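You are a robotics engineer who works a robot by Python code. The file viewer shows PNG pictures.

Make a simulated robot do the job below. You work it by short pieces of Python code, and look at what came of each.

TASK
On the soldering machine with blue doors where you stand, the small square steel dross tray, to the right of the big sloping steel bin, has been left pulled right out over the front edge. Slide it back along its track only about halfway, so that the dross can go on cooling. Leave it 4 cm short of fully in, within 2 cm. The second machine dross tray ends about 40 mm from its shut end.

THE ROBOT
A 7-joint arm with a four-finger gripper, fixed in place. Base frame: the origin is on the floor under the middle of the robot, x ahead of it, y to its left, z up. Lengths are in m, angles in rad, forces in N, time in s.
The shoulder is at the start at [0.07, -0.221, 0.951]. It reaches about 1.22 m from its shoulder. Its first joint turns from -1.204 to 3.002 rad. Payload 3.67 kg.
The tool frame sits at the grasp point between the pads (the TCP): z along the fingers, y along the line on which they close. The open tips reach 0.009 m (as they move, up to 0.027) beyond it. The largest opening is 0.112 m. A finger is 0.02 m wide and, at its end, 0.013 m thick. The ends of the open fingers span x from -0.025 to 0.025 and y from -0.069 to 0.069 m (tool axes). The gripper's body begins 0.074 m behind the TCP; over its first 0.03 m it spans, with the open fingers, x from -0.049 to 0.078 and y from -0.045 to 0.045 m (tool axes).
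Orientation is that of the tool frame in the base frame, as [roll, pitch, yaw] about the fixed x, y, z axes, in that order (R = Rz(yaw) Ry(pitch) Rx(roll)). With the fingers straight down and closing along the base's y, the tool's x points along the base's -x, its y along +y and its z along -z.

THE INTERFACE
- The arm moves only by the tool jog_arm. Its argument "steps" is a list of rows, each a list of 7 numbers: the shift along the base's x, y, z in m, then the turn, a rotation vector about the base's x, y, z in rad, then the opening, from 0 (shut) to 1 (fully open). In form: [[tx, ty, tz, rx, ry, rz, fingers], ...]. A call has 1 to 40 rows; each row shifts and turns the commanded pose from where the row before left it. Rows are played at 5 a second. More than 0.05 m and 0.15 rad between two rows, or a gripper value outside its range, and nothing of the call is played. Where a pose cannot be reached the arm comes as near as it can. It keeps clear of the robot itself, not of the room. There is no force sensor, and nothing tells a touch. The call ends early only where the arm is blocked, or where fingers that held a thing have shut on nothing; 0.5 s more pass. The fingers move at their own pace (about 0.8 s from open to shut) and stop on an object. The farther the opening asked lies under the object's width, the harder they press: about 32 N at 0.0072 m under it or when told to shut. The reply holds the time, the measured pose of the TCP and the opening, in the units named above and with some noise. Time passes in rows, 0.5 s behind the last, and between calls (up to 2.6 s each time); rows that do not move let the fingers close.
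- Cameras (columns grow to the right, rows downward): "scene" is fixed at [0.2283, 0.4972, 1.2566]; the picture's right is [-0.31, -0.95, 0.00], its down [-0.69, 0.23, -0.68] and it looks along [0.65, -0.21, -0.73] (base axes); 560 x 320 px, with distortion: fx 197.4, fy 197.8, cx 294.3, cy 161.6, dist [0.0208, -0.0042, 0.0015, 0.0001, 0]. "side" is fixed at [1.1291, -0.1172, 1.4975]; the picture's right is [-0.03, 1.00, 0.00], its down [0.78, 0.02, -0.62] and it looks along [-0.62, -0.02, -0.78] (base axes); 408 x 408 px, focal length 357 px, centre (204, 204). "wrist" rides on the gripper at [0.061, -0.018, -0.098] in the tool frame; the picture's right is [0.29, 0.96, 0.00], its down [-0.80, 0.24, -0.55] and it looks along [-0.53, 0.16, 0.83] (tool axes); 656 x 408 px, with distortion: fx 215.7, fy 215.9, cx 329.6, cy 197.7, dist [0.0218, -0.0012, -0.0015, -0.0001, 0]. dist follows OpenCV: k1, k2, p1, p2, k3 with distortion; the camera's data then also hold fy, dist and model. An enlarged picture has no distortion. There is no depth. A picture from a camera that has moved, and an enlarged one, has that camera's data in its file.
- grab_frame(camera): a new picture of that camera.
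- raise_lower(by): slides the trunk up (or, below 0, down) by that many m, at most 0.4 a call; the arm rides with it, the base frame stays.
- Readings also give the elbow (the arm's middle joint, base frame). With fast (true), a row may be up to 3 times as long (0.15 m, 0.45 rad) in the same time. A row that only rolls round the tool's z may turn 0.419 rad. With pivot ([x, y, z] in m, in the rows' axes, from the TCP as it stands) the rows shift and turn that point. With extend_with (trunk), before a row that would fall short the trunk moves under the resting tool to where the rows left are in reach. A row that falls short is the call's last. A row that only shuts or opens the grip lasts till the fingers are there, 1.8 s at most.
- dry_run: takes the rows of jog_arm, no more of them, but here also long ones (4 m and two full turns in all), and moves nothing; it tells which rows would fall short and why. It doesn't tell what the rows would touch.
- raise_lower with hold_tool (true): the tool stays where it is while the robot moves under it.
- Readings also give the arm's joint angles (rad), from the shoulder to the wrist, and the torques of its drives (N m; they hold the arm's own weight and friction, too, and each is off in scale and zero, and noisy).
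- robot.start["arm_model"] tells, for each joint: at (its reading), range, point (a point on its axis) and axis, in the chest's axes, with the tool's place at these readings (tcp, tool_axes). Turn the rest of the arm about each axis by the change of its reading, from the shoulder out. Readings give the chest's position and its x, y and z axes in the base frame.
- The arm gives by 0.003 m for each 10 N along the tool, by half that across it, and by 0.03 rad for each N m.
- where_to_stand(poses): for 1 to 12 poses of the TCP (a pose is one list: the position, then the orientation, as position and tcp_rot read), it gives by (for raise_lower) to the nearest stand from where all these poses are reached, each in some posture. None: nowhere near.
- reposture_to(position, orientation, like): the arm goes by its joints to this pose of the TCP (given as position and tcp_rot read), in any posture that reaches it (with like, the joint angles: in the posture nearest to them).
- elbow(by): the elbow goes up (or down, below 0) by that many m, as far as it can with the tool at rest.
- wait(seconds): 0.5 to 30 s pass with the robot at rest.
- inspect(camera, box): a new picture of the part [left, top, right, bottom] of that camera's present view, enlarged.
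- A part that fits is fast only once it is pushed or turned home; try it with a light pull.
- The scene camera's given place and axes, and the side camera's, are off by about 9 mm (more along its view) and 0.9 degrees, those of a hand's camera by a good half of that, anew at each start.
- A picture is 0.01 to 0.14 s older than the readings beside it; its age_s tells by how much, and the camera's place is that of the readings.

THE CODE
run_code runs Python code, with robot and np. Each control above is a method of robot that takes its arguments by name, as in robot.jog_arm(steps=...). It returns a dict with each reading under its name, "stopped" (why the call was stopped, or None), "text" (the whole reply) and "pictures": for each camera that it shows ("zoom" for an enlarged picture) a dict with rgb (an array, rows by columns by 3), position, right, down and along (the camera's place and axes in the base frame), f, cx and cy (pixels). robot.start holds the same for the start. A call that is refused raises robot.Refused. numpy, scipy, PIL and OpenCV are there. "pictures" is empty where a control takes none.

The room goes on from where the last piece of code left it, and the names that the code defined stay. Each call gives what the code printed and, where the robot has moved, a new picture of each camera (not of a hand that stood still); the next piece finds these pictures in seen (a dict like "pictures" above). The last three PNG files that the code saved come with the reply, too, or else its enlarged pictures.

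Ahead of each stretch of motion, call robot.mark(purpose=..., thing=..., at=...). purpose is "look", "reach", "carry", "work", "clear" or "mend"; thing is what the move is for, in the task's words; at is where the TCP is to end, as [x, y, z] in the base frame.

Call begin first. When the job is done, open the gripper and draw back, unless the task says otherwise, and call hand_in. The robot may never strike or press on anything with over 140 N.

Request:
begin()

```text
The code runs in /workdir/runs/start0.
t: 0.0
position: [0.7083, 0.1865, 0.9613]
tcp_rot: [3.141, 0.001, 3.14]
width: 0.1119
joint angles: [2.025, 0.143, 1.407, 1.449, 2.035, 1.543, -1.881]
joint torques: [50.67, 8.49, 19.59, -10.07, -0.17, -0.39, -0.66]
elbow: [0.5375, -0.2563, 1.1747]
trunk travel left (down, up): [-0.399, 0.441]
chest position: [-0.0079, -0.0006, 0.9534]
chest axes: [[1.0, -0.0002, 0.0084], [0.0002, 1.0, 0.0002], [-0.0084, -0.0002, 1.0]]
at 0 s; pictures: scene, wrist, side
```

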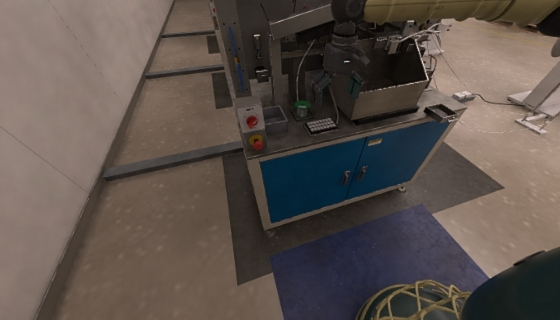

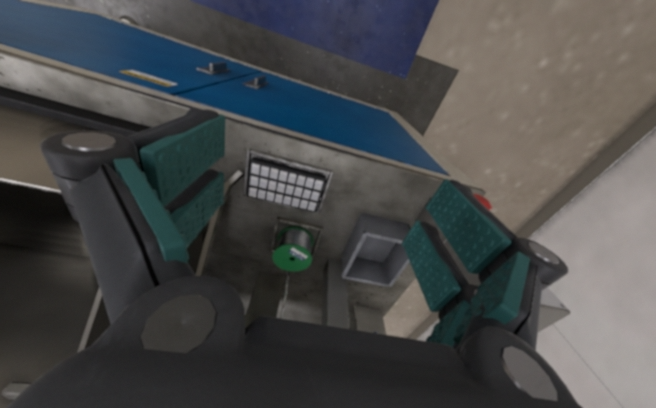

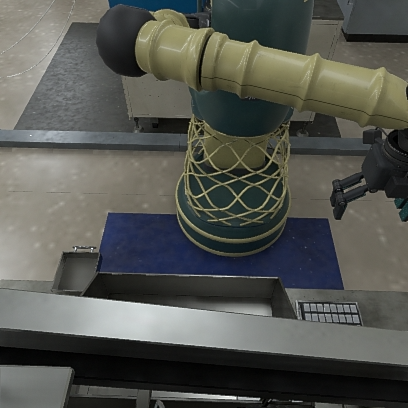

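```python
print(robot.start.keys())
print(robot.start['arm_model'])
for k,v in robot.start['pictures'].items():
    print(k,{a:b for a,b in v.items() if a!='rgb'})
a=robot.inspect(camera='scene',box=[405,80,485,140])
b=robot.inspect(camera='side',box=[35,230,125,320])
print(a['text'],b['text'])
for r in (a,b):
    print({a:b for a,b in r['pictures']['zoom'].items() if a!='rgb'}, r['pictures']['zoom']['rgb'].shape)
```

```text
dict_keys(['stopped', 'text', 't', 'position', 'tcp_rot', 'width', 'joint angles', 'joint torques', 'elbow', 'trunk travel left (down, up)', 'chest position', 'chest axes', 'pictures', 'arm_model'])
{'at': [2.02493, 0.14399, 1.40691, 1.44793, 2.03436, 1.54217, -1.88164], 'range': [[-1.15192, 2.96706], [-0.40143, 2.56563], [-2.56563, 2.56563], [0.03491, 2.51327], [-2.86234, 2.86234], [-2.00713, 2.00713], [-3.00197, 3.00197]], 'point': [[0.0779, -0.136, -0.0021], [0.0779, -0.2213, -0.0021], [0.2172, -0.2437, 0.0645], [0.5495, -0.2602, 0.2167], [0.628, -0.1236, 0.2274], [0.7279, 0.1869, 0.2165], [0.7271, 0.1869, 0.1615]], 'axis': [[0.0, -1.0, 0.0002], [0.4312, -0.0001, -0.9023], [0.8929, -0.1434, 0.4268], [-0.4043, 0.1616, 0.9002], [0.306, 0.9514, -0.0334], [-0.9517, 0.3066, 0.0142], [-0.015, -0.0002, -0.9999]], 'slides': [False, False, False, False, False, False, False], 'tcp': [0.7246, 0.1869, -0.005], 'tool_axes': [[-0.9999, 0.0008, 0.015], [0.0008, 1.0, -0.0002], [-0.015, -0.0002, -0.9999]]}
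scene {'position': array([0.2283, 0.4972, 1.2566]), 'right': array([-0.3111, -0.9504,  0.    ]), 'down': array([-0.6944,  0.2273, -0.6828]), 'along': array([ 0.6489, -0.2124, -0.7307]), 'f': 197.4, 'cx': 294.3, 'cy': 161.6, 'fy': 197.8, 'dist': array([ 0.0208, -0.0042,  0.0015,  0.0001,  0.    ]), 'model': 'radial', 'age_s': 0.043}
wrist {'position': array([0.6468, 0.1688, 1.0595]), 'right': array([-0.2868,  0.958 ,  0.0011]), 'down': array([0.7967, 0.2379, 0.5555]), 'along': array([ 0.5319,  0.1602, -0.8315]), 'f': 215.7, 'cx': 329.6, 'cy': 197.7, 'fy': 215.9, 'dist': array([ 0.0218, -0.0012, -0.0015, -0.0001,  0.    ]), 'model': 'radial', 'age_s': 0.039}
side {'position': array([ 1.1291, -0.1172,  1.4975]), 'right': array([-0.0273,  0.9996,  0.    ]), 'down': array([ 0.7808,  0.0213, -0.6244]), 'along': array([-0.6241, -0.017 , -0.7811]), 'f': 356.7, 'cx': 204.0, 'cy': 204.0, 'age_s': 0.024}
5.35 times; it has an f, cx and cy of its own 4.53 times; it has an f, cx and cy of its own
{'position': array([0.2283, 0.4972, 1.2566]), 'right': array([-0.3111, -0.9504,  0.    ]), 'down': array([-0.6944,  0.2273, -0.6828]), 'along': array([ 0.6489, -0.2124, -0.7307]), 'f': 1057.0, 'cx': -516.9, 'cy': 433.3, 'age_s': 0.043} (318, 560, 3)
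{'position': array([ 1.1291, -0.1172,  1.4975]), 'right': array([-0.0273,  0.9996,  0.    ]), 'down': array([ 0.7808,  0.0213, -0.6244]), 'along': array([-0.6241, -0.017 , -0.7811]), 'f': 1617.1, 'cx': 766.1, 'cy': -117.9, 'age_s': 0.024} (408, 408, 3)
at 0 s; pictures: 002_zoom.png, 003_zoom.png
```

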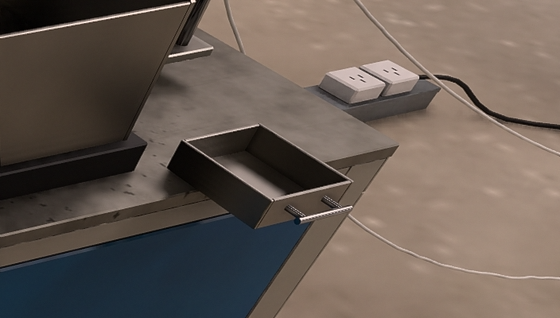

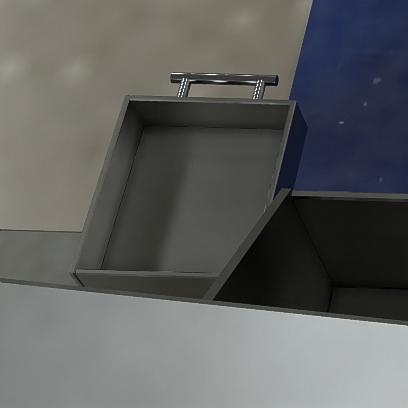

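```python
from PIL import Image
import cv2
def ray(c,u,v):
    if 'dist' in c and c.get('dist') is not None:
        K=np.array([[c['f'],0,c['cx']],[0,c.get('fy',c['f']),c['cy']],[0,0,1]])
        x,y=cv2.undistortPoints(np.array([[[u,v]]],float),K,np.array(c['dist'],float))[0,0]
    else:
        x=(u-c['cx'])/c['f']; y=(v-c['cy'])/c['f']
    d=x*np.array(c['right'])+y*np.array(c['down'])+np.array(c['along'])
    return np.array(c['position']),d/np.linalg.norm(d)
def tri(*rs):
    A=np.zeros((3,3));b=np.zeros(3)
    for o,d in rs:
        M=np.eye(3)-np.outer(d,d);A+=M;b+=M@o
    p=np.linalg.solve(A,b)
    return p,[np.linalg.norm(np.cross(p-o,d)) for o,d in rs]
def onz(r,z):
    o,d=r;return o+d*(z-o[2])/d[2]
def proj(c,p):
    q=np.array(p)-c['position'];x=q@c['right']/(q@c['along']);y=q@c['down']/(q@c['along'])
    if c.get('dist') is not None:
        k1,k2,p1,p2,k3=c['dist'];r2=x*x+y*y;s=1+k1*r2+k2*r2*r2
        x,y=x*s+2*p1*x*y+p2*(r2+2*x*x),y*s+p1*(r2+2*y*y)+2*p2*x*y
    return np.array([c['cx']+c['f']*x,c['cy']+c.get('fy',c['f'])*y])
np.set_printoptions(precision=4,suppress=True)
Z1=a['pictures']['zoom'];Z2=b['pictures']['zoom']
for n,p,q in [('FL',(273,200),(297,102)),('FR',(352,181),(125,96)),('BR',(260,125),(74,273)),('hL',(298,220),(278,80)),('hR',(351,208),(171,77))]:
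    print(n,tri(ray(Z1,*p),ray(Z2,*q)))
c=robot.inspect(camera='scene',box=[320,20,480,140])
d=robot.inspect(camera='side',box=[0,200,200,400])
Image.fromarray(Z1['rgb']).resize((1680,954),Image.LANCZOS).save('z1.png')
Image.fromarray(c['pictures']['zoom']['rgb']).resize((1120,640),Image.LANCZOS).save('z3.png')
Image.fromarray(d['pictures']['zoom']['rgb']).resize((816,816),Image.LANCZOS).save('z4.png')
```

```text
FL (array([ 0.7128, -0.3594,  0.7632]), [np.float64(0.018722095028117607), np.float64(0.01872209502811772)])
FR (array([ 0.7144, -0.4472,  0.7642]), [np.float64(0.02078936828298761), np.float64(0.020789368282987747)])
BR (array([ 0.8104, -0.4462,  0.7615]), [np.float64(0.0201797534771039), np.float64(0.020179753477103893)])
hL (array([ 0.6945, -0.3753,  0.7529]), [np.float64(0.01956457163009282), np.float64(0.0195645716300927)])
hR (array([ 0.6948, -0.4322,  0.7529]), [np.float64(0.01995379193220255), np.float64(0.019953791932202605)])
at 0 s; pictures: z1.png, z3.png, z4.png
```

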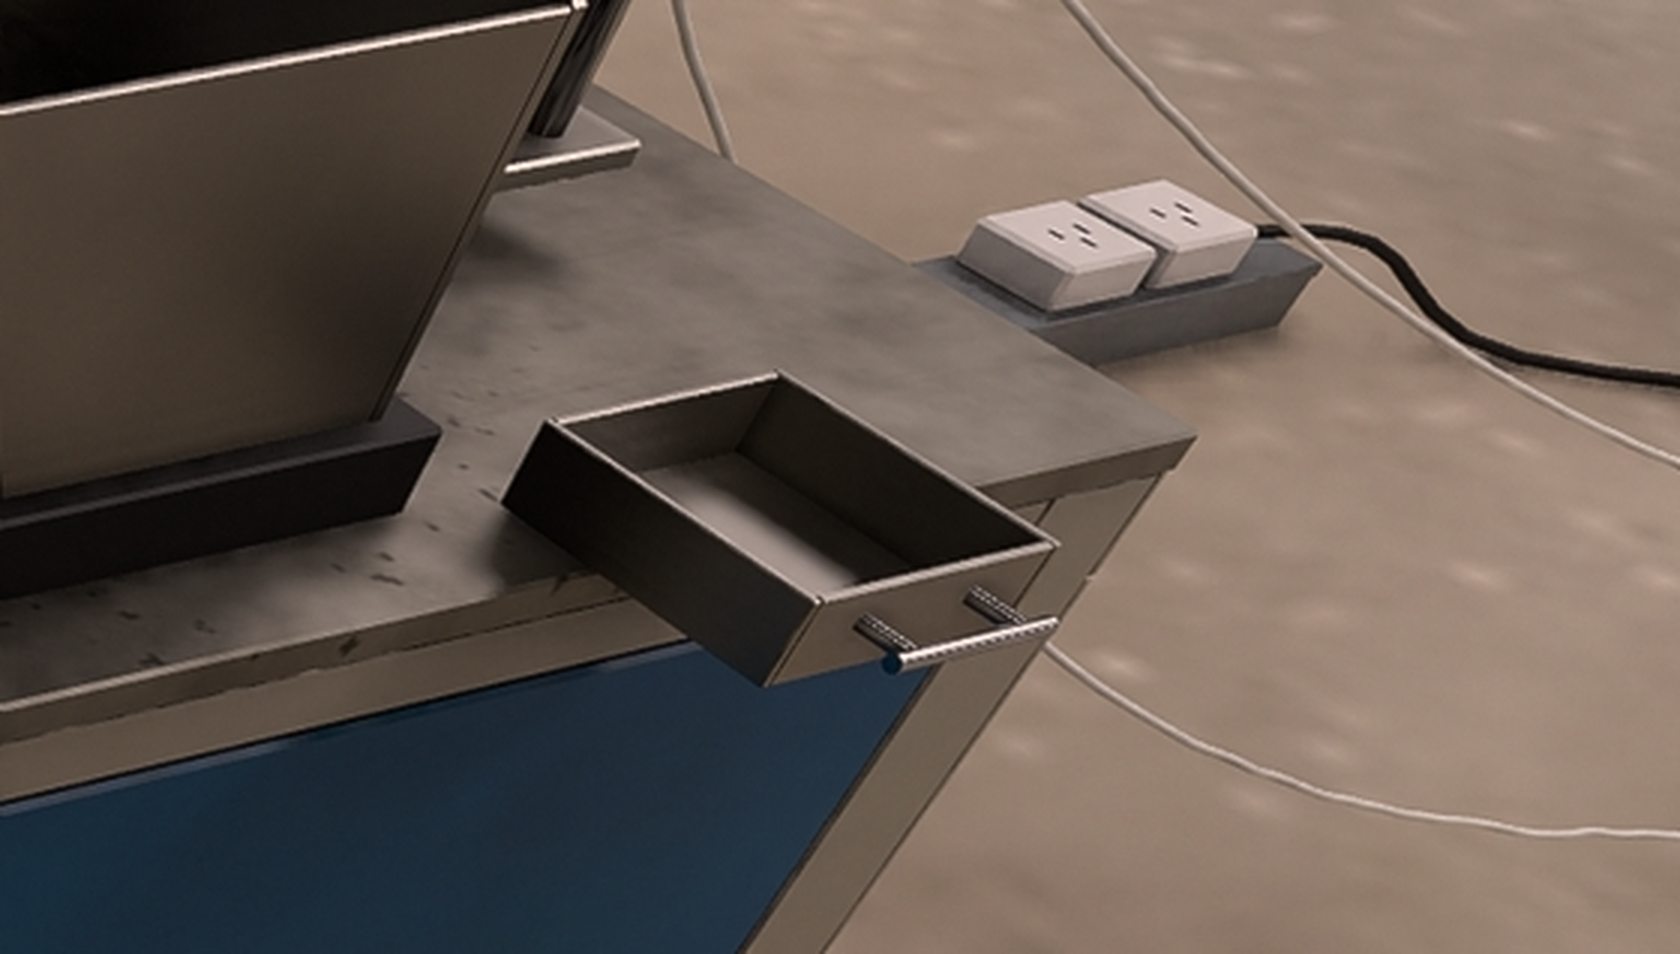

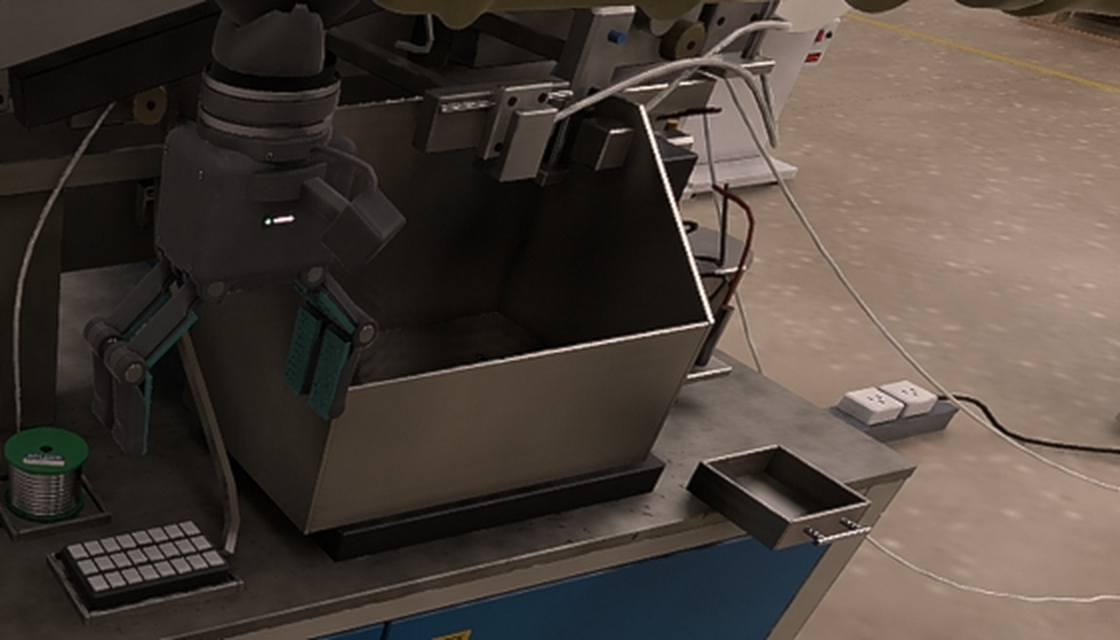

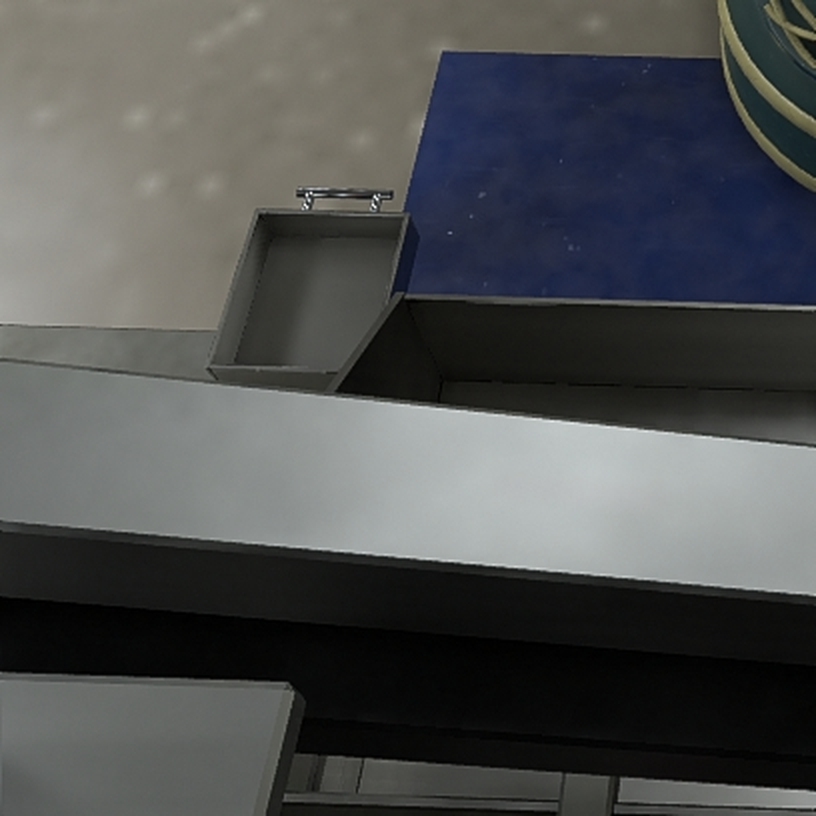

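```python
def zoom(cam,box,name,s=2):
    r=robot.inspect(camera=cam,box=box)['pictures']['zoom']
    h,w=r['rgb'].shape[:2]
    Image.fromarray(r['rgb']).resize((w*s,h*s),Image.LANCZOS).save(name)
    q=dict(r);q['f']=r['f']*s;q['cx']=r['cx']*s;q['cy']=r['cy']*s
    return q
A1=zoom('scene',[290,60,395,140],'a1.png')
A2=zoom('side',[270,240,378,348],'a2.png')
A3=zoom('wrist',[200,120,380,280],'a3.png')
```

```text
at 0 s; pictures: a1.png, a2.png, a3.png
```

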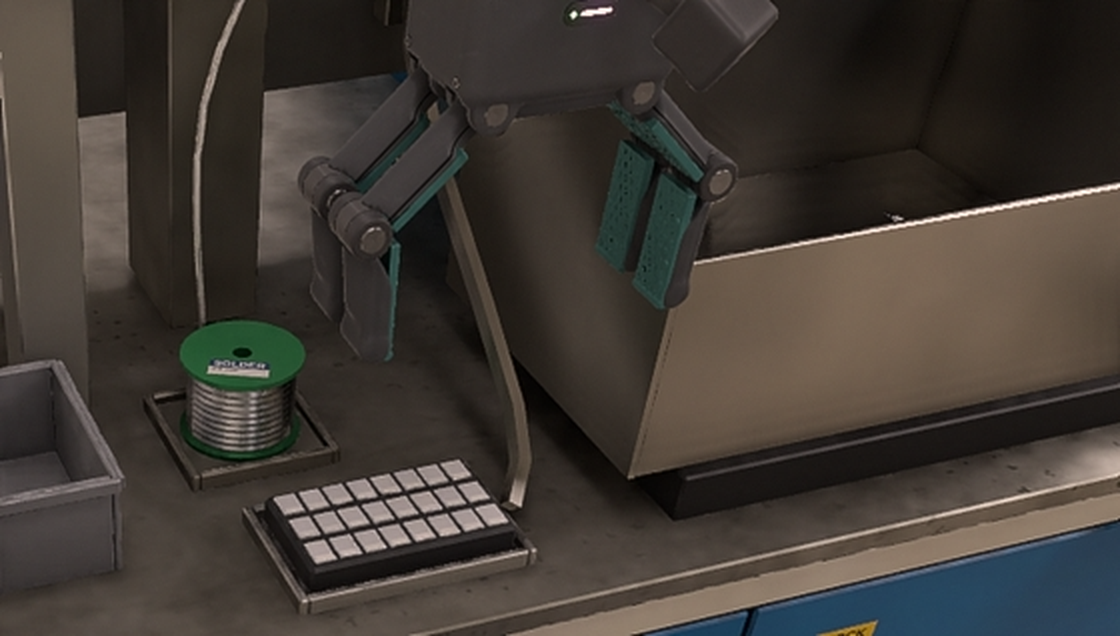

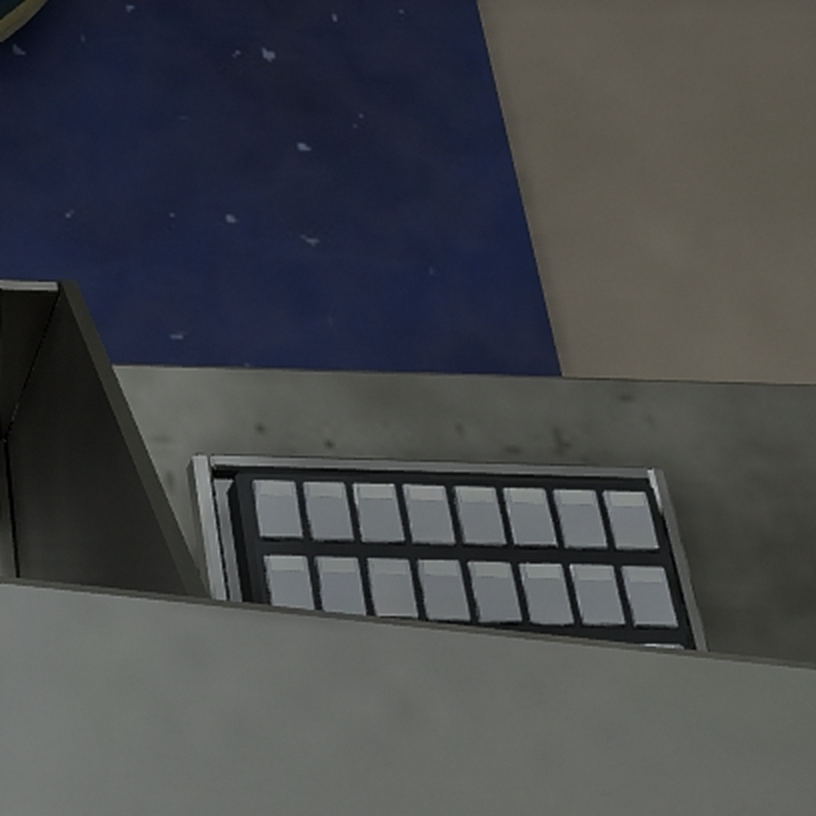

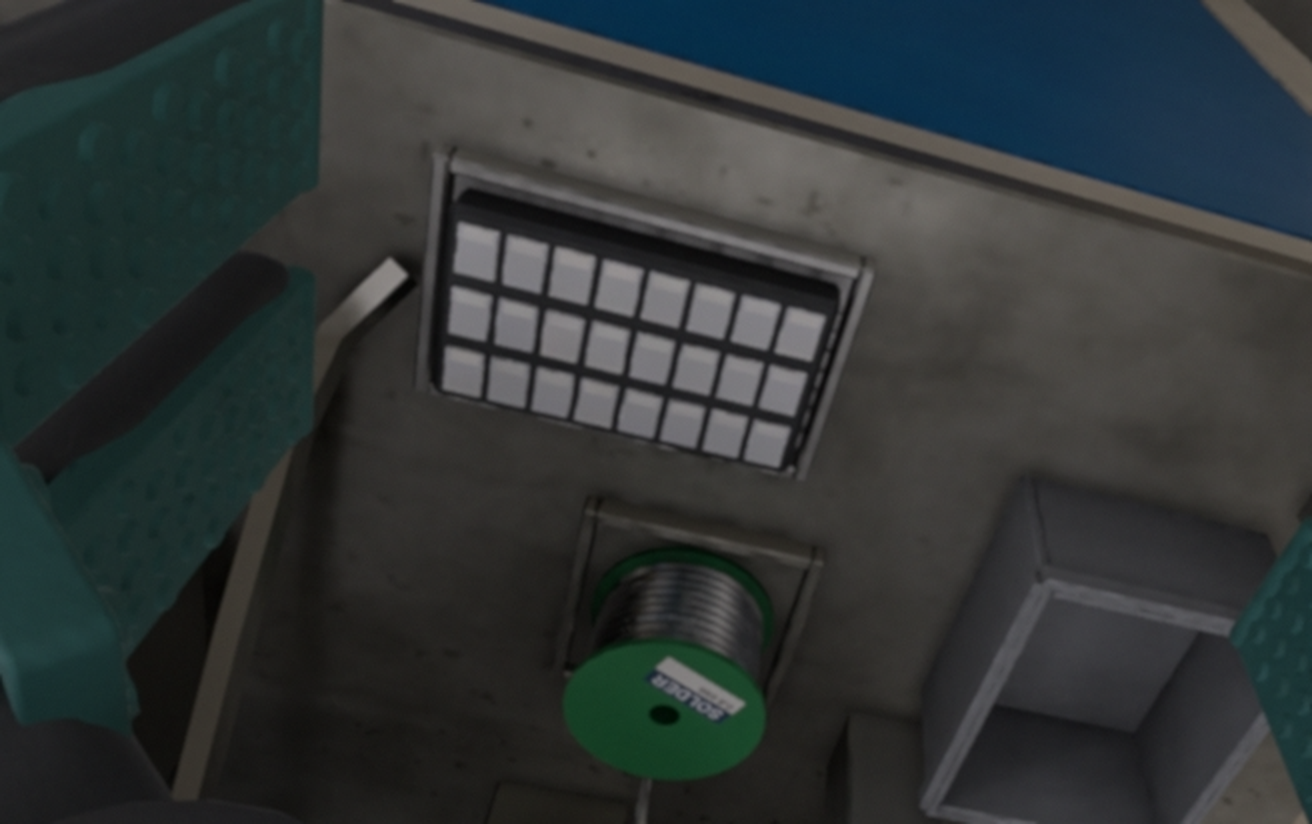

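```python
B1=zoom('scene',[230,130,450,290],'b1.png')
B2=zoom('side',[308,130,408,230],'b2.png')
B3=zoom('wrist',[170,20,500,200],'b3.png')
```

```text
at 0 s; pictures: b1.png, b2.png, b3.png
```

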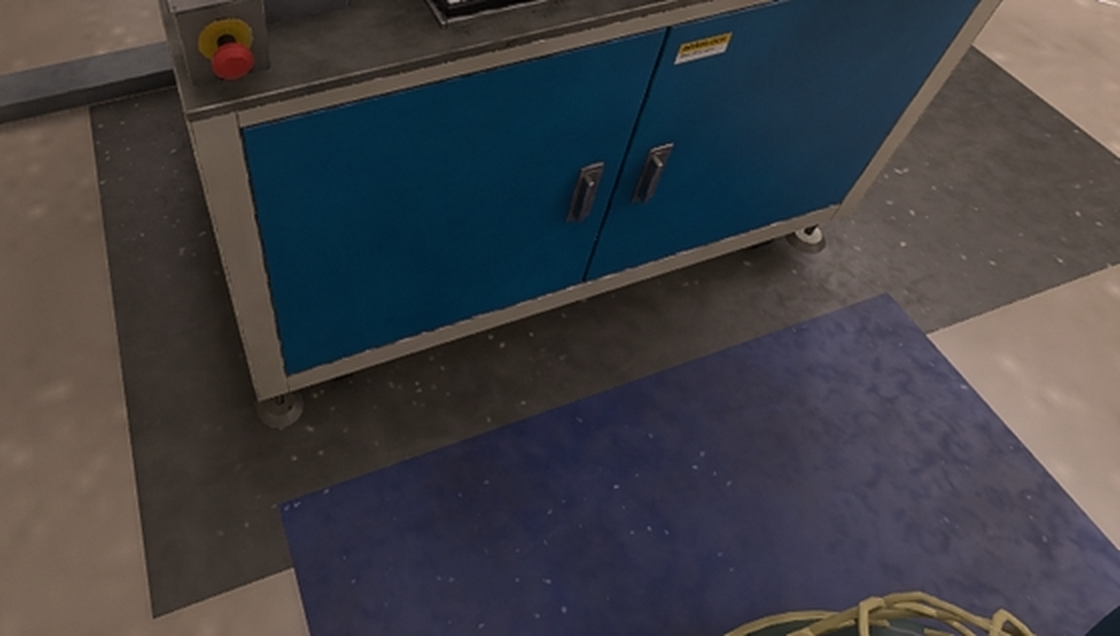

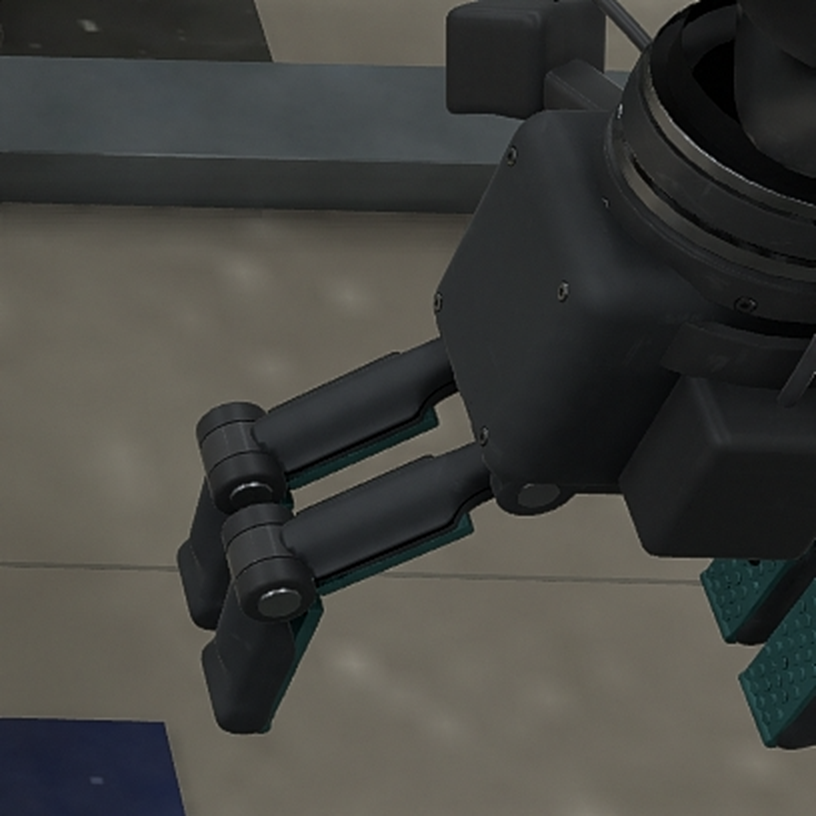

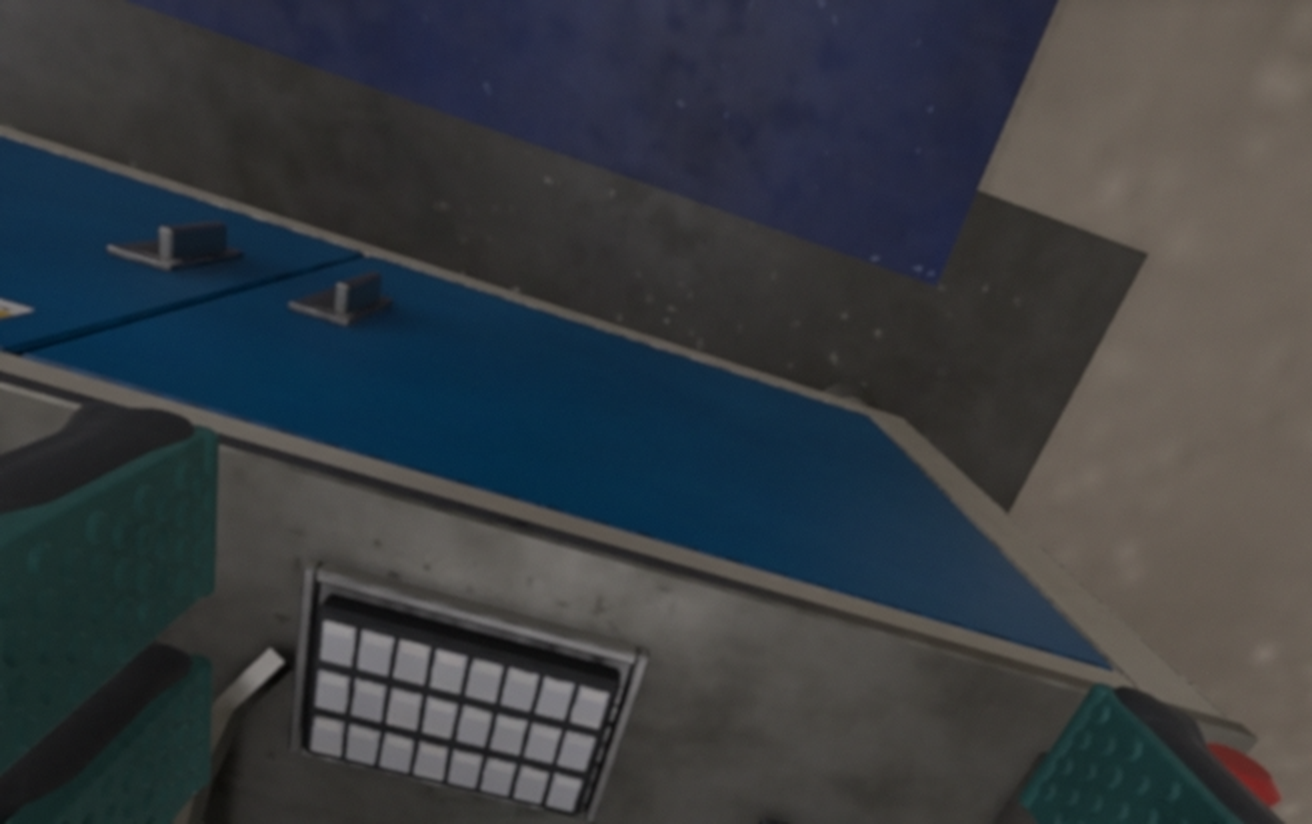

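```python
from scipy.optimize import least_squares
from scipy.spatial.transform import Rotation as Ro
def adj(c,p):
    q=dict(c);R=Ro.from_rotvec(p[3:]).as_matrix()
    q['position']=np.array(c['position'])+p[:3]
    for k in('right','down','along'):q[k]=R@np.array(c[k])
    return q
S,D,W=0,1,2
obs={
'k1':[(S,A1,492,514),(D,A2,279,511),(W,A3,477,254)],
'k2':[(S,A1,320,551),(D,A2,631,521),(W,A3,801,337)],
'k3':[(S,A1,457,470),(W,A3,464,372)],
'k4':[(S,A1,288,504),(W,A3,768,445)],
'sp':[(S,A1,242,352),(W,A3,664,714)],
'm1':[(S,B1,280,505),(W,B3,939,285)],
'm2':[(S,B1,154,617),(W,B3,1147,254)],
'dg':[(S,B1,585,281),(W,B3,362,255)],
'bin':[(S,Z1,193,1.3),(D,Z2,287,190)],
'FL':[(S,Z1,272.5,200.5),(D,Z2,297,101)],
'FR':[(S,Z1,352.5,181.3),(D,Z2,125,96)],
'BR':[(S,Z1,260,124),(D,Z2,73,274)],
'hL':[(S,Z1,297.3,221),(D,Z2,278,80)],
'hR':[(S,Z1,351,208),(D,Z2,171,78)],
'g1':[(S,A1,662,309)],'g2':[(S,A1,596,250)],
'g3':[(D,B2,700,575)],'g4':[(D,B2,768,745)],
}
T=np.array([0.7083,0.1865,0.9613])
known={'g1':T+[-.025,-.056,-.009],'g2':T+[.025,-.056,-.009],'g3':T+[-.025,.056,-.009],'g4':T+[.025,.056,-.009]}
obs['g1'].append((W,B3,216,432));obs['g2'].append((W,A3,312,432));obs['g3'].append((W,B3,1098,686))
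def solve(obs,extra=None):
    names=list(obs)
    x0=[known[n] if n in known else tri(*[ray(c,u,v) for _,c,u,v in obs[n]])[0] for n in names]
    x0=np.r_[np.zeros(18),np.ravel(x0)]
    def res(x):
        P=dict(zip(names,x[18:].reshape(-1,3)));C=x[:18].reshape(3,6);r=[]
        for n in names:
            for i,c,u,v in obs[n]:
                r+=list((proj(adj(c,C[i]),P[n])-[u,v])/c['f']/0.0012)
            if n in known:r+=list((P[n]-known[n])/0.002)
        for i in range(3):
            s=0.6 if i==2 else 1
            r+=list(C[i,:3]/(0.008*s))+list(C[i,3:]/(0.012*s))
        r+=[P['m1'][2]/0.005,P['m2'][2]/0.003,(P['FL'][2]-P['FR'][2])/.001,(P['FL'][2]-P['BR'][2])/.001]
        return np.array(r)
    s=least_squares(res,x0,loss='soft_l1')
    return s.x[:18].reshape(3,6),dict(zip(names,s.x[18:].reshape(-1,3))),s
C,P,s=solve(obs)
print(C,s.cost)
for n in P:print(n,P[n])
z1=adj(Z1,C[0]);z2=adj(Z2,C[1])
# tray bottom corner under FL
o,d=ray(z1,767/3,686/3);t=(P['FL'][:2]-o[:2])@d[:2]/(d[:2]@d[:2]);bot=o+t*d;print('bottom',bot)
for zt in (bot[2],bot[2]-.003):
  print('edge scene',onz(ray(z1,1196/3,436/3),zt),onz(ray(z1,0,708/3),zt),onz(ray(adj(B1,C[0]),186,112),zt))
  print('edge side',onz(ray(z2,0,230),zt),onz(ray(z2,80,232),zt),onz(ray(adj(A2,C[1]),560,376),zt))
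  print('bin base',onz(ray(z1,404/3,512/3),zt),'BL bottom',onz(ray(z1,503/3,503/3),zt),'post plate',onz(ray(z1,632/3,163/3),zt))
```

```text
[[-0.0121 -0.01    0.007  -0.0033 -0.0022 -0.0113]
 [ 0.0015  0.001  -0.0061  0.0052 -0.0054  0.0028]
 [ 0.0001  0.0004 -0.0059 -0.0093 -0.0009 -0.0035]] 7.222149211917891
k1 [0.8229 0.0996 0.7522]
k2 [0.8228 0.1999 0.7521]
k3 [0.8666 0.0997 0.7519]
k4 [0.867  0.2003 0.7514]
sp [0.97   0.1898 0.7839]
m1 [0.6464 0.4975 0.0024]
m2 [ 0.5592  0.695  -0.0005]
dg [ 0.7731 -0.0587  0.1498]
bin [ 0.8212 -0.321   0.8849]
FL [ 0.7056 -0.3698  0.7597]
FR [ 0.7064 -0.4588  0.7597]
BR [ 0.8044 -0.4576  0.7594]
hL [ 0.6872 -0.3858  0.7486]
hR [ 0.6873 -0.4435  0.7485]
g1 [0.6831 0.1299 0.9526]
g2 [0.7338 0.1302 0.9522]
g3 [0.6832 0.243  0.9523]
g4 [0.7334 0.2432 0.9527]
bottom [ 0.7047 -0.3703  0.7324]
edge scene [ 0.7646 -0.6007  0.7324] [ 0.7651 -0.1584  0.7324] [0.764  0.4901 0.7324]
edge side [ 0.7703 -0.514   0.7324] [ 0.7701 -0.473   0.7324] [0.7696 0.1969 0.7324]
bin base [ 0.8087 -0.3366  0.7324] BL bottom [ 0.8031 -0.3685  0.7324] post plate [ 0.96   -0.5694  0.7324]
edge scene [ 0.7677 -0.6069  0.7294] [ 0.7682 -0.162   0.7294] [0.7671 0.4901 0.7294]
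edge side [ 0.7689 -0.5156  0.7294] [ 0.7687 -0.4744  0.7294] [0.7682 0.1982 0.7294]
bin base [ 0.812  -0.3413  0.7294] BL bottom [ 0.8064 -0.3734  0.7294] post plate [ 0.9642 -0.5753  0.7294]
at 0 s; pictures: none, as the robot has not moved
```

```python
p0=np.array(robot.start['position']);p1=np.array([0.632,-0.4146,0.760])
N=20
t=np.linspace(0,1,N+1);e=t*t*(3-2*t)
ctrl=np.array([0.632,-0.16,0.875])
pts=(1-e)[:,None]**2*p0+2*(e*(1-e))[:,None]*ctrl+(e**2)[:,None]*p1
g=np.clip(1-(t[1:]-0.1)/0.6,0,1)
rows=[list(dp)+[0,0,0,float(gg)] for dp,gg in zip(np.diff(pts,axis=0),g)]
print(np.linalg.norm(np.diff(pts,axis=0),axis=1).max());print(np.c_[pts[1:],g])
print(robot.dry_run(steps=rows+[[0.035,0,0,0,0,0,0]]*2)['text'])
```

```text
0.048213117785550354
[[ 0.7072  0.1815  0.96    1.    ]
 [ 0.7041  0.1672  0.9564  1.    ]
 [ 0.6993  0.1447  0.9507  0.9167]
 [ 0.6933  0.1154  0.943   0.8333]
 [ 0.6863  0.0805  0.9336  0.75  ]
 [ 0.6789  0.0411  0.9227  0.6667]
 [ 0.6714 -0.0015  0.9104  0.5833]
 [ 0.664  -0.046   0.897   0.5   ]
 [ 0.6572 -0.0916  0.8827  0.4167]
 [ 0.6511 -0.137   0.8678  0.3333]
 [ 0.6458 -0.1814  0.8526  0.25  ]
 [ 0.6415 -0.224   0.8374  0.1667]
 [ 0.6381 -0.2638  0.8225  0.0833]
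 [ 0.6356 -0.3003  0.8083  0.    ]
 [ 0.6339 -0.3328  0.7952  0.    ]
 [ 0.6328 -0.3606  0.7836  0.    ]
 [ 0.6323 -0.3833  0.7739  0.    ]
 [ 0.6321 -0.4003  0.7664  0.    ]
 [ 0.632  -0.4109  0.7617  0.    ]
 [ 0.632  -0.4146  0.76    0.    ]]
every row is in reach
at 0 s; pictures: scene, wrist, side
```

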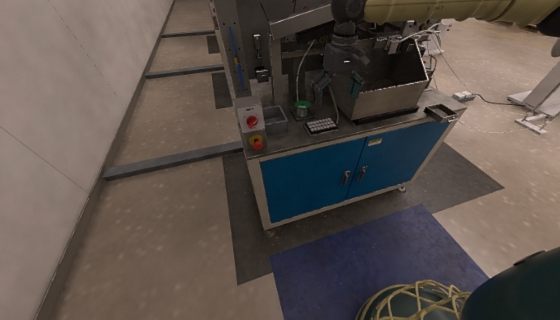

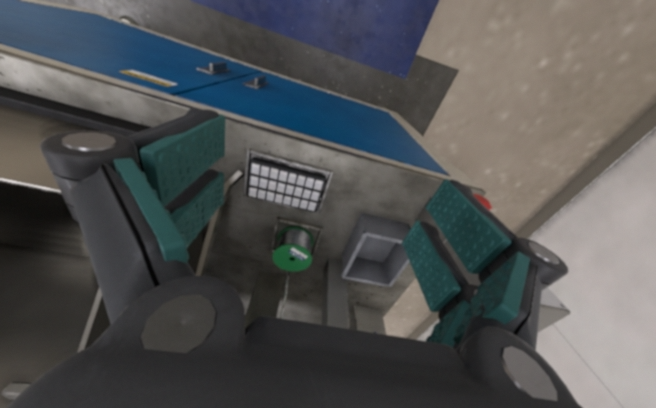

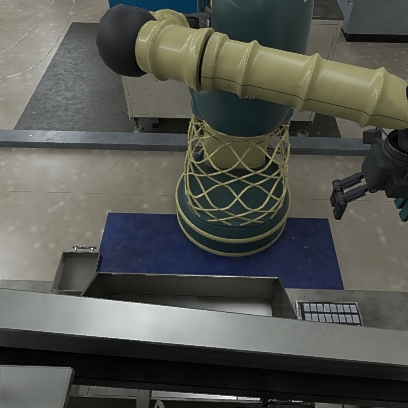

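```python
robot.mark(purpose='reach',thing='dross tray',at=list(map(float,p1)))
r=robot.jog_arm(steps=[[float(x) for x in w] for w in rows]);print(r['text'])
E1=zoom('scene',[405,80,485,140],'e1.png')
E2=zoom('side',[35,205,135,305],'e2.png')
E3=zoom('wrist',[160,100,480,340],'e3.png')
```

```text
t: 5.2
position: [0.6322, -0.4144, 0.7585]
tcp_rot: [-3.141, 0.004, -3.14]
width: 0.0
joint angles: [1.974, 1.244, 1.141, 2.002, 1.67, 1.482, -2.417]
joint torques: [33.12, -9.9, 20.81, -3.89, -0.03, -0.33, -0.57]
elbow: [0.2566, -0.7036, 1.015]
joints allow a turn about the tool's z of: [5.411, -0.524]
trunk travel left (down, up): [-0.399, 0.441]
chest position: [-0.0074, -0.0016, 0.9545]
chest axes: [[1.0, 0.0, 0.0083], [0.0, 1.0, 0.0007], [-0.0083, -0.0007, 1.0]]
at 5 s; pictures: scene, wrist, side, e1.png, e2.png, e3.png
```

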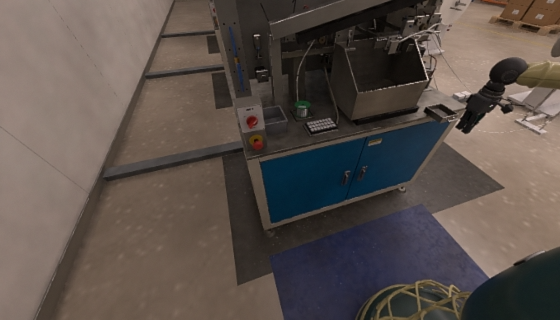

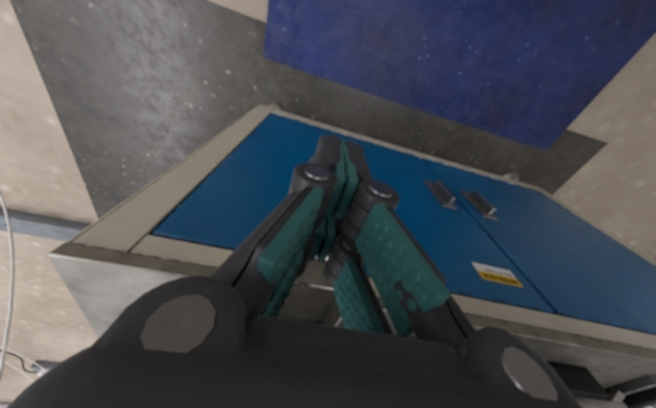

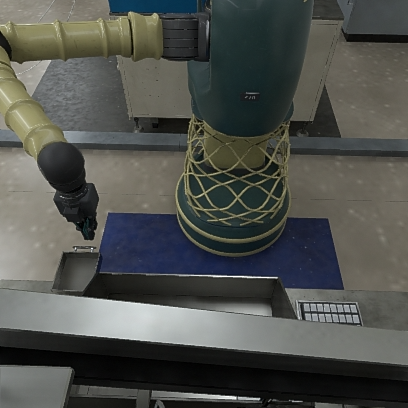

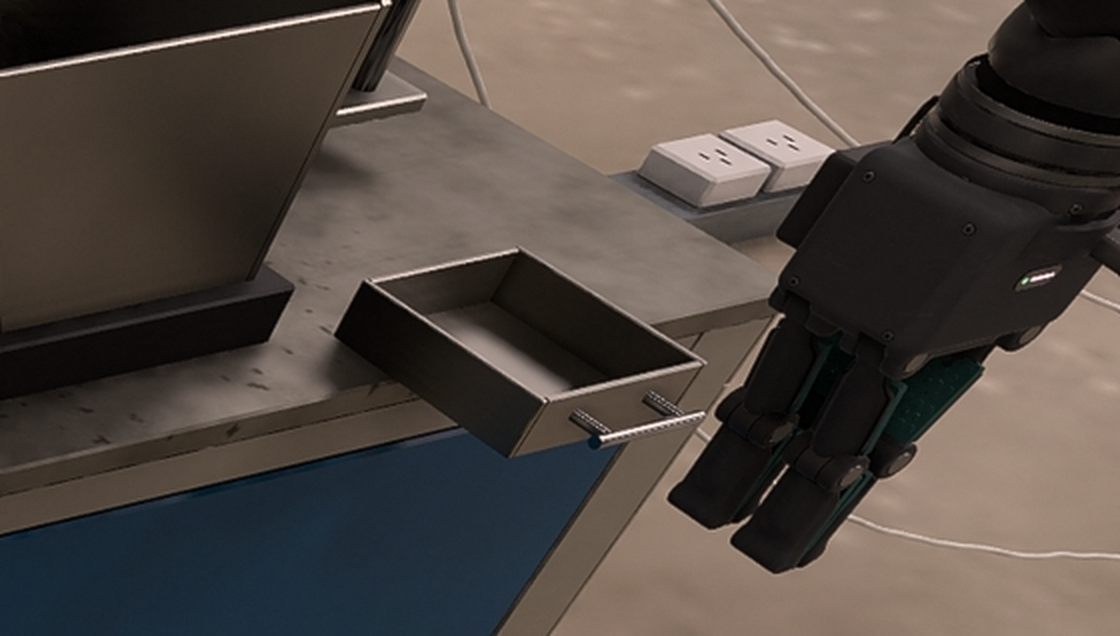

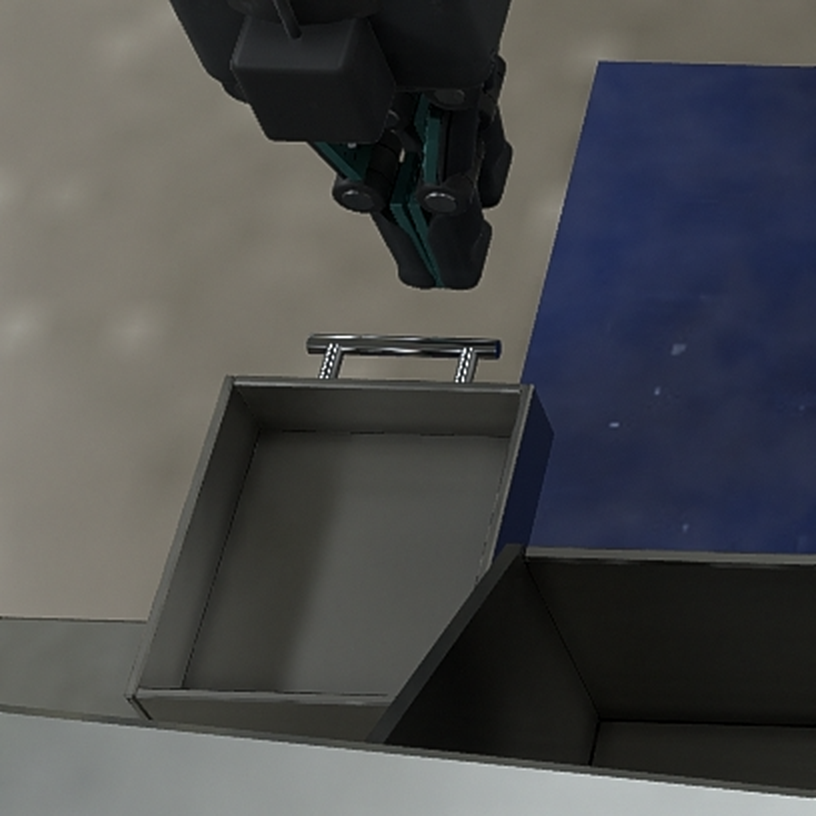

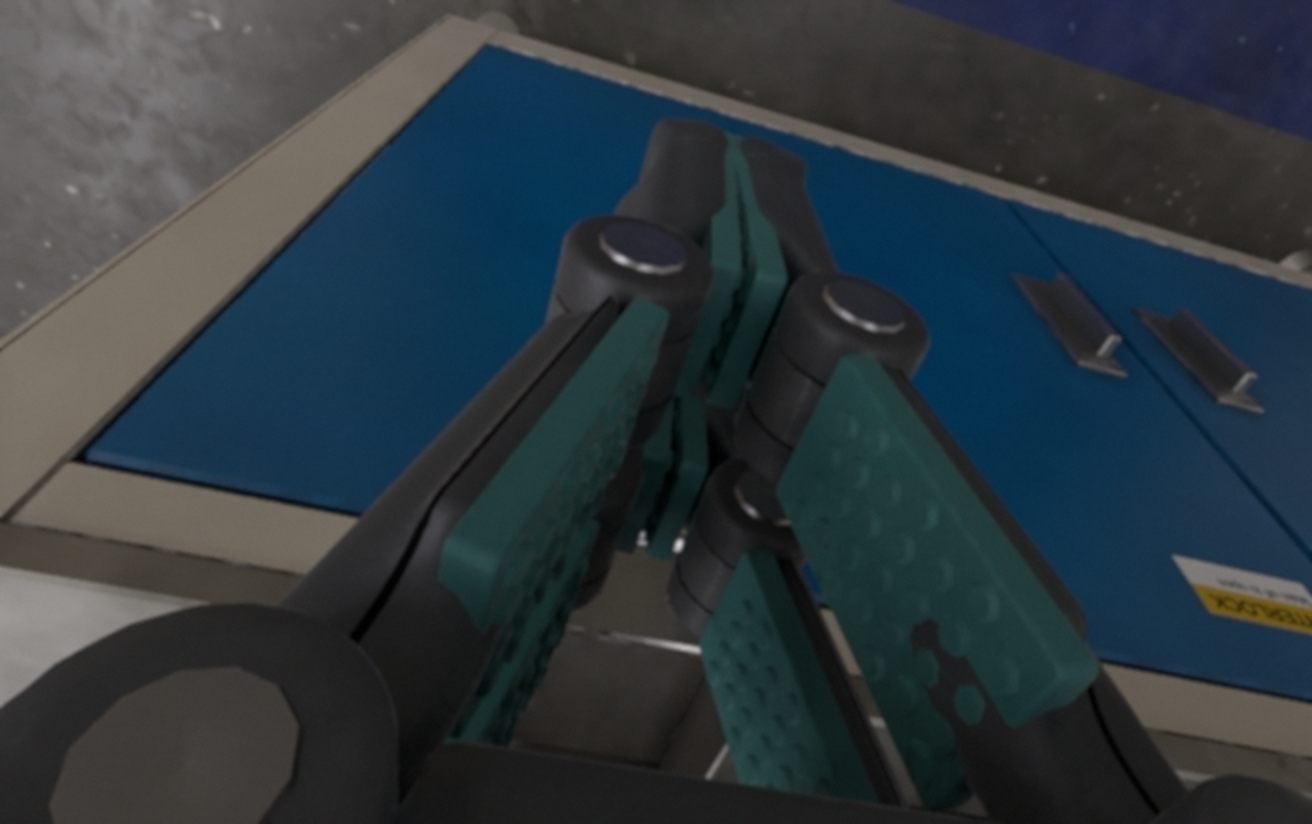

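```python
e1=adj(E1,C[0]);e2=adj(E2,C[1])
print('tip front +y corner',tri(ray(e1,668,498),ray(e2,479,287)))
print('tip seam side on z',onz(ray(e2,440,288),0.7585-.027))
print('hL',tri(ray(e1,595,442),ray(e2,500,350)),'hR',tri(ray(e1,702,416),ray(e2,308,344)))
TT=np.array(r['position'])
for q in ([.025,.013,-.027],[.025,0,-.027],[-.025,.013,-.027],[.025,.013,-.02]):
    print(q,proj(e1,TT+q),proj(e2,TT+q))
w=adj(seen['wrist'],C[2])
print('table corner',tri(ray(z1,1196/3,436/3),ray(w,50,257)))
```

```text
tip front +y corner (array([ 0.6582, -0.4018,  0.7366]), [np.float64(0.00033847824199790844), np.float64(0.00033847824199800336)])
tip seam side on z [ 0.6561 -0.4153  0.7315]
hL (array([ 0.6874, -0.3861,  0.7482]), [np.float64(4.822406332324981e-05), np.float64(4.8224063323108826e-05)]) hR (array([ 0.6872, -0.4434,  0.7485]), [np.float64(0.00021462958145031922), np.float64(0.00021462958145019095)])
[0.025, 0.013, -0.027] [660.9118 510.0611] [484.4349 292.5132]
[0.025, 0, -0.027] [685.0922 503.9137] [442.3166 291.3161]
[-0.025, 0.013, -0.027] [766.9828 583.3022] [519.157  159.0293]
[0.025, 0.013, -0.02] [670.9356 496.2504] [479.0205 280.1497]
table corner (array([ 0.7681, -0.6076,  0.7301]), [np.float64(0.0009705435535427512), np.float64(0.0009705435535427415)])
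at 5 s; pictures: none, as the robot has not moved
```

```python
robot.mark(purpose='work',thing='dross tray',at=[0.6995,-0.4146,0.759])
dx=[.005,.008,.007,.006,.005,.005,.005,.005,.005,.005,.0045,.0035,.0025,.001];print(sum(dx))
r=robot.jog_arm(steps=[[d,0,0,0,0,0,0] for d in dx]);print(r['text'])
F1=zoom('scene',[405,80,485,140],'f1.png')
F2=zoom('side',[35,205,135,305],'f2.png')
```

```text
0.0675
t: 8.4
position: [0.7003, -0.4151, 0.7587]
tcp_rot: [-3.141, 0.004, 3.142]
width: 0.0
joint angles: [1.946, 1.129, 1.136, 1.834, 1.703, 1.445, -2.482]
joint torques: [38.01, -8.87, 21.61, -4.41, -0.17, -0.42, -0.59]
elbow: [0.3093, -0.6784, 1.0293]
joints allow a turn about the tool's z of: [5.411, -0.524]
trunk travel left (down, up): [-0.399, 0.441]
chest position: [-0.0074, -0.0015, 0.9545]
chest axes: [[1.0, 0.0, 0.0083], [0.0, 1.0, 0.0007], [-0.0083, -0.0007, 1.0]]
at 8 s; pictures: scene, wrist, side, f1.png, f2.png
```

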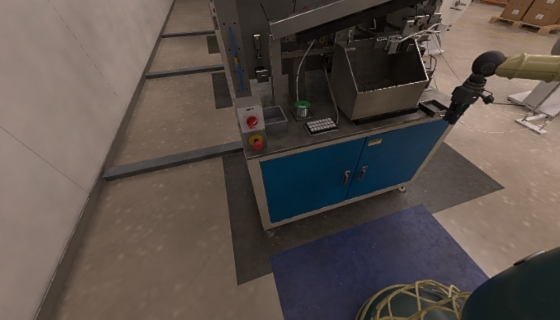

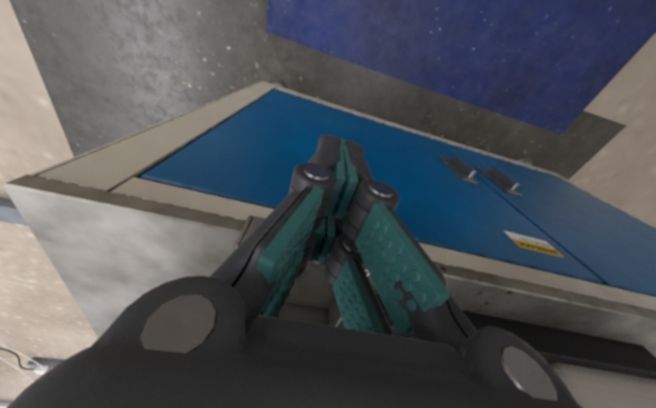

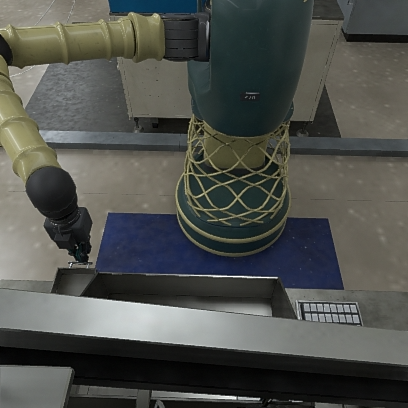

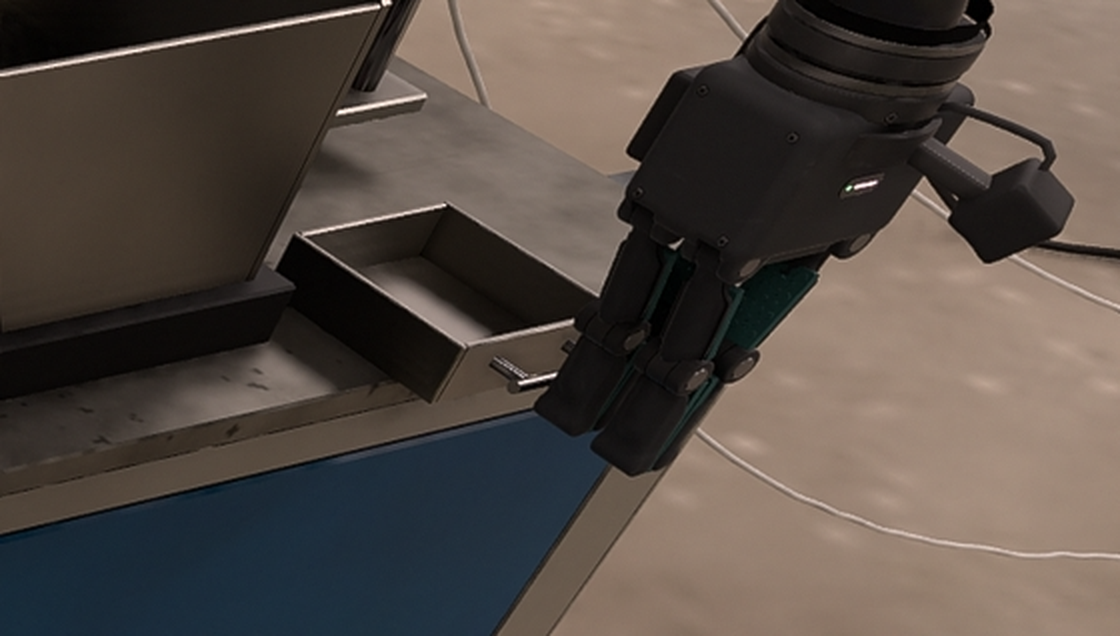

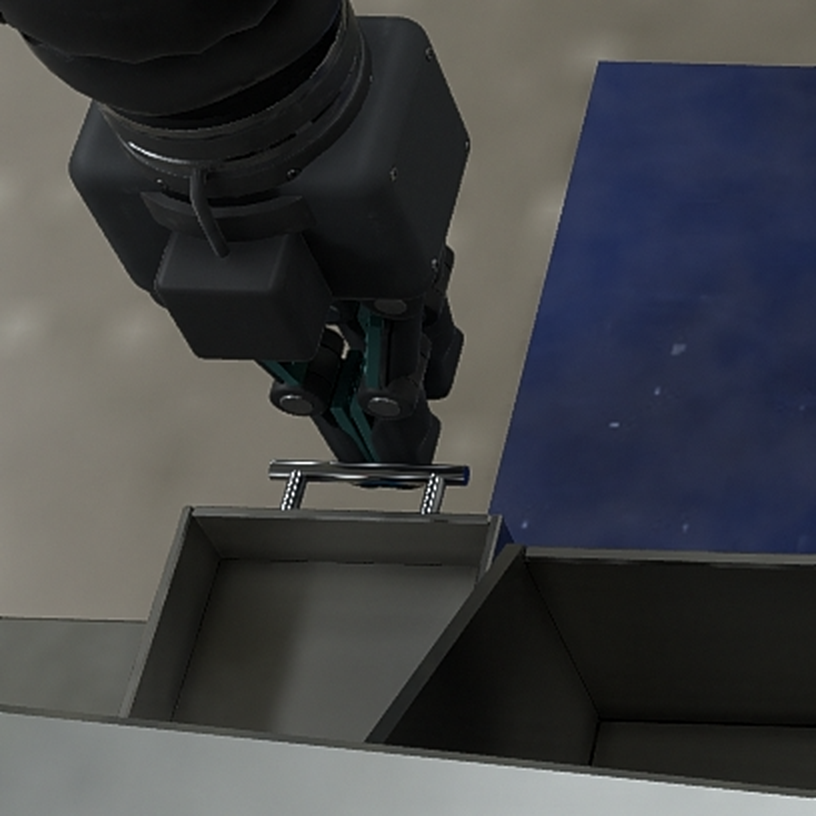

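```python
f1=adj(F1,C[0]);f2=adj(F2,C[1])
print('FL',tri(ray(f1,465,347),ray(f2,503,516))[0]-P['FL'])
print('hL',tri(ray(f1,514,386),ray(f2,468,477))[0]-P['hL'])
print('BR',onz(ray(f1,447,203),P['BR'][2])-P['BR'])
```

```text
FL [0.0422 0.0003 0.0003]
hL [ 0.0426 -0.0003 -0.0002]
BR [0.0415 0.0007 0.    ]
at 8 s; pictures: none, as the robot has not moved
```

```python
robot.mark(purpose='clear',thing='dross tray',at=[0.59,-0.415,0.85])
rows=[[-.008,0,0,0,0,0,0],[-.018,0,.006,0,0,0,.1],[-.026,0,.018,0,0,0,.35],[-.026,0,.026,0,0,0,.6],[-.02,0,.024,0,0,0,.85],[-.01,0,.013,0,0,0,1],[-.002,0,.003,0,0,0,1]]
r=robot.jog_arm(steps=rows);print(r['text'])
G1=zoom('scene',[405,80,485,140],'g1.png')
G2=zoom('side',[35,205,135,305],'g2.png')
```

```text
t: 10.3
position: [0.5917, -0.4136, 0.8488]
tcp_rot: [3.141, -0.002, -3.14]
width: 0.1114
joint angles: [2.101, 1.299, 1.201, 2.068, 1.765, 1.639, -2.395]
joint torques: [30.81, -12.85, 21.05, -4.72, -0.14, -0.49, -0.61]
elbow: [0.2255, -0.7128, 1.0296]
joints allow a turn about the tool's z of: [5.411, -0.524]
trunk travel left (down, up): [-0.399, 0.441]
chest position: [-0.0082, -0.0007, 0.9545]
chest axes: [[1.0, -0.0001, 0.0084], [0.0001, 1.0, 0.0007], [-0.0084, -0.0007, 1.0]]
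at 10 s; pictures: scene, wrist, side, g1.png, g2.png
```

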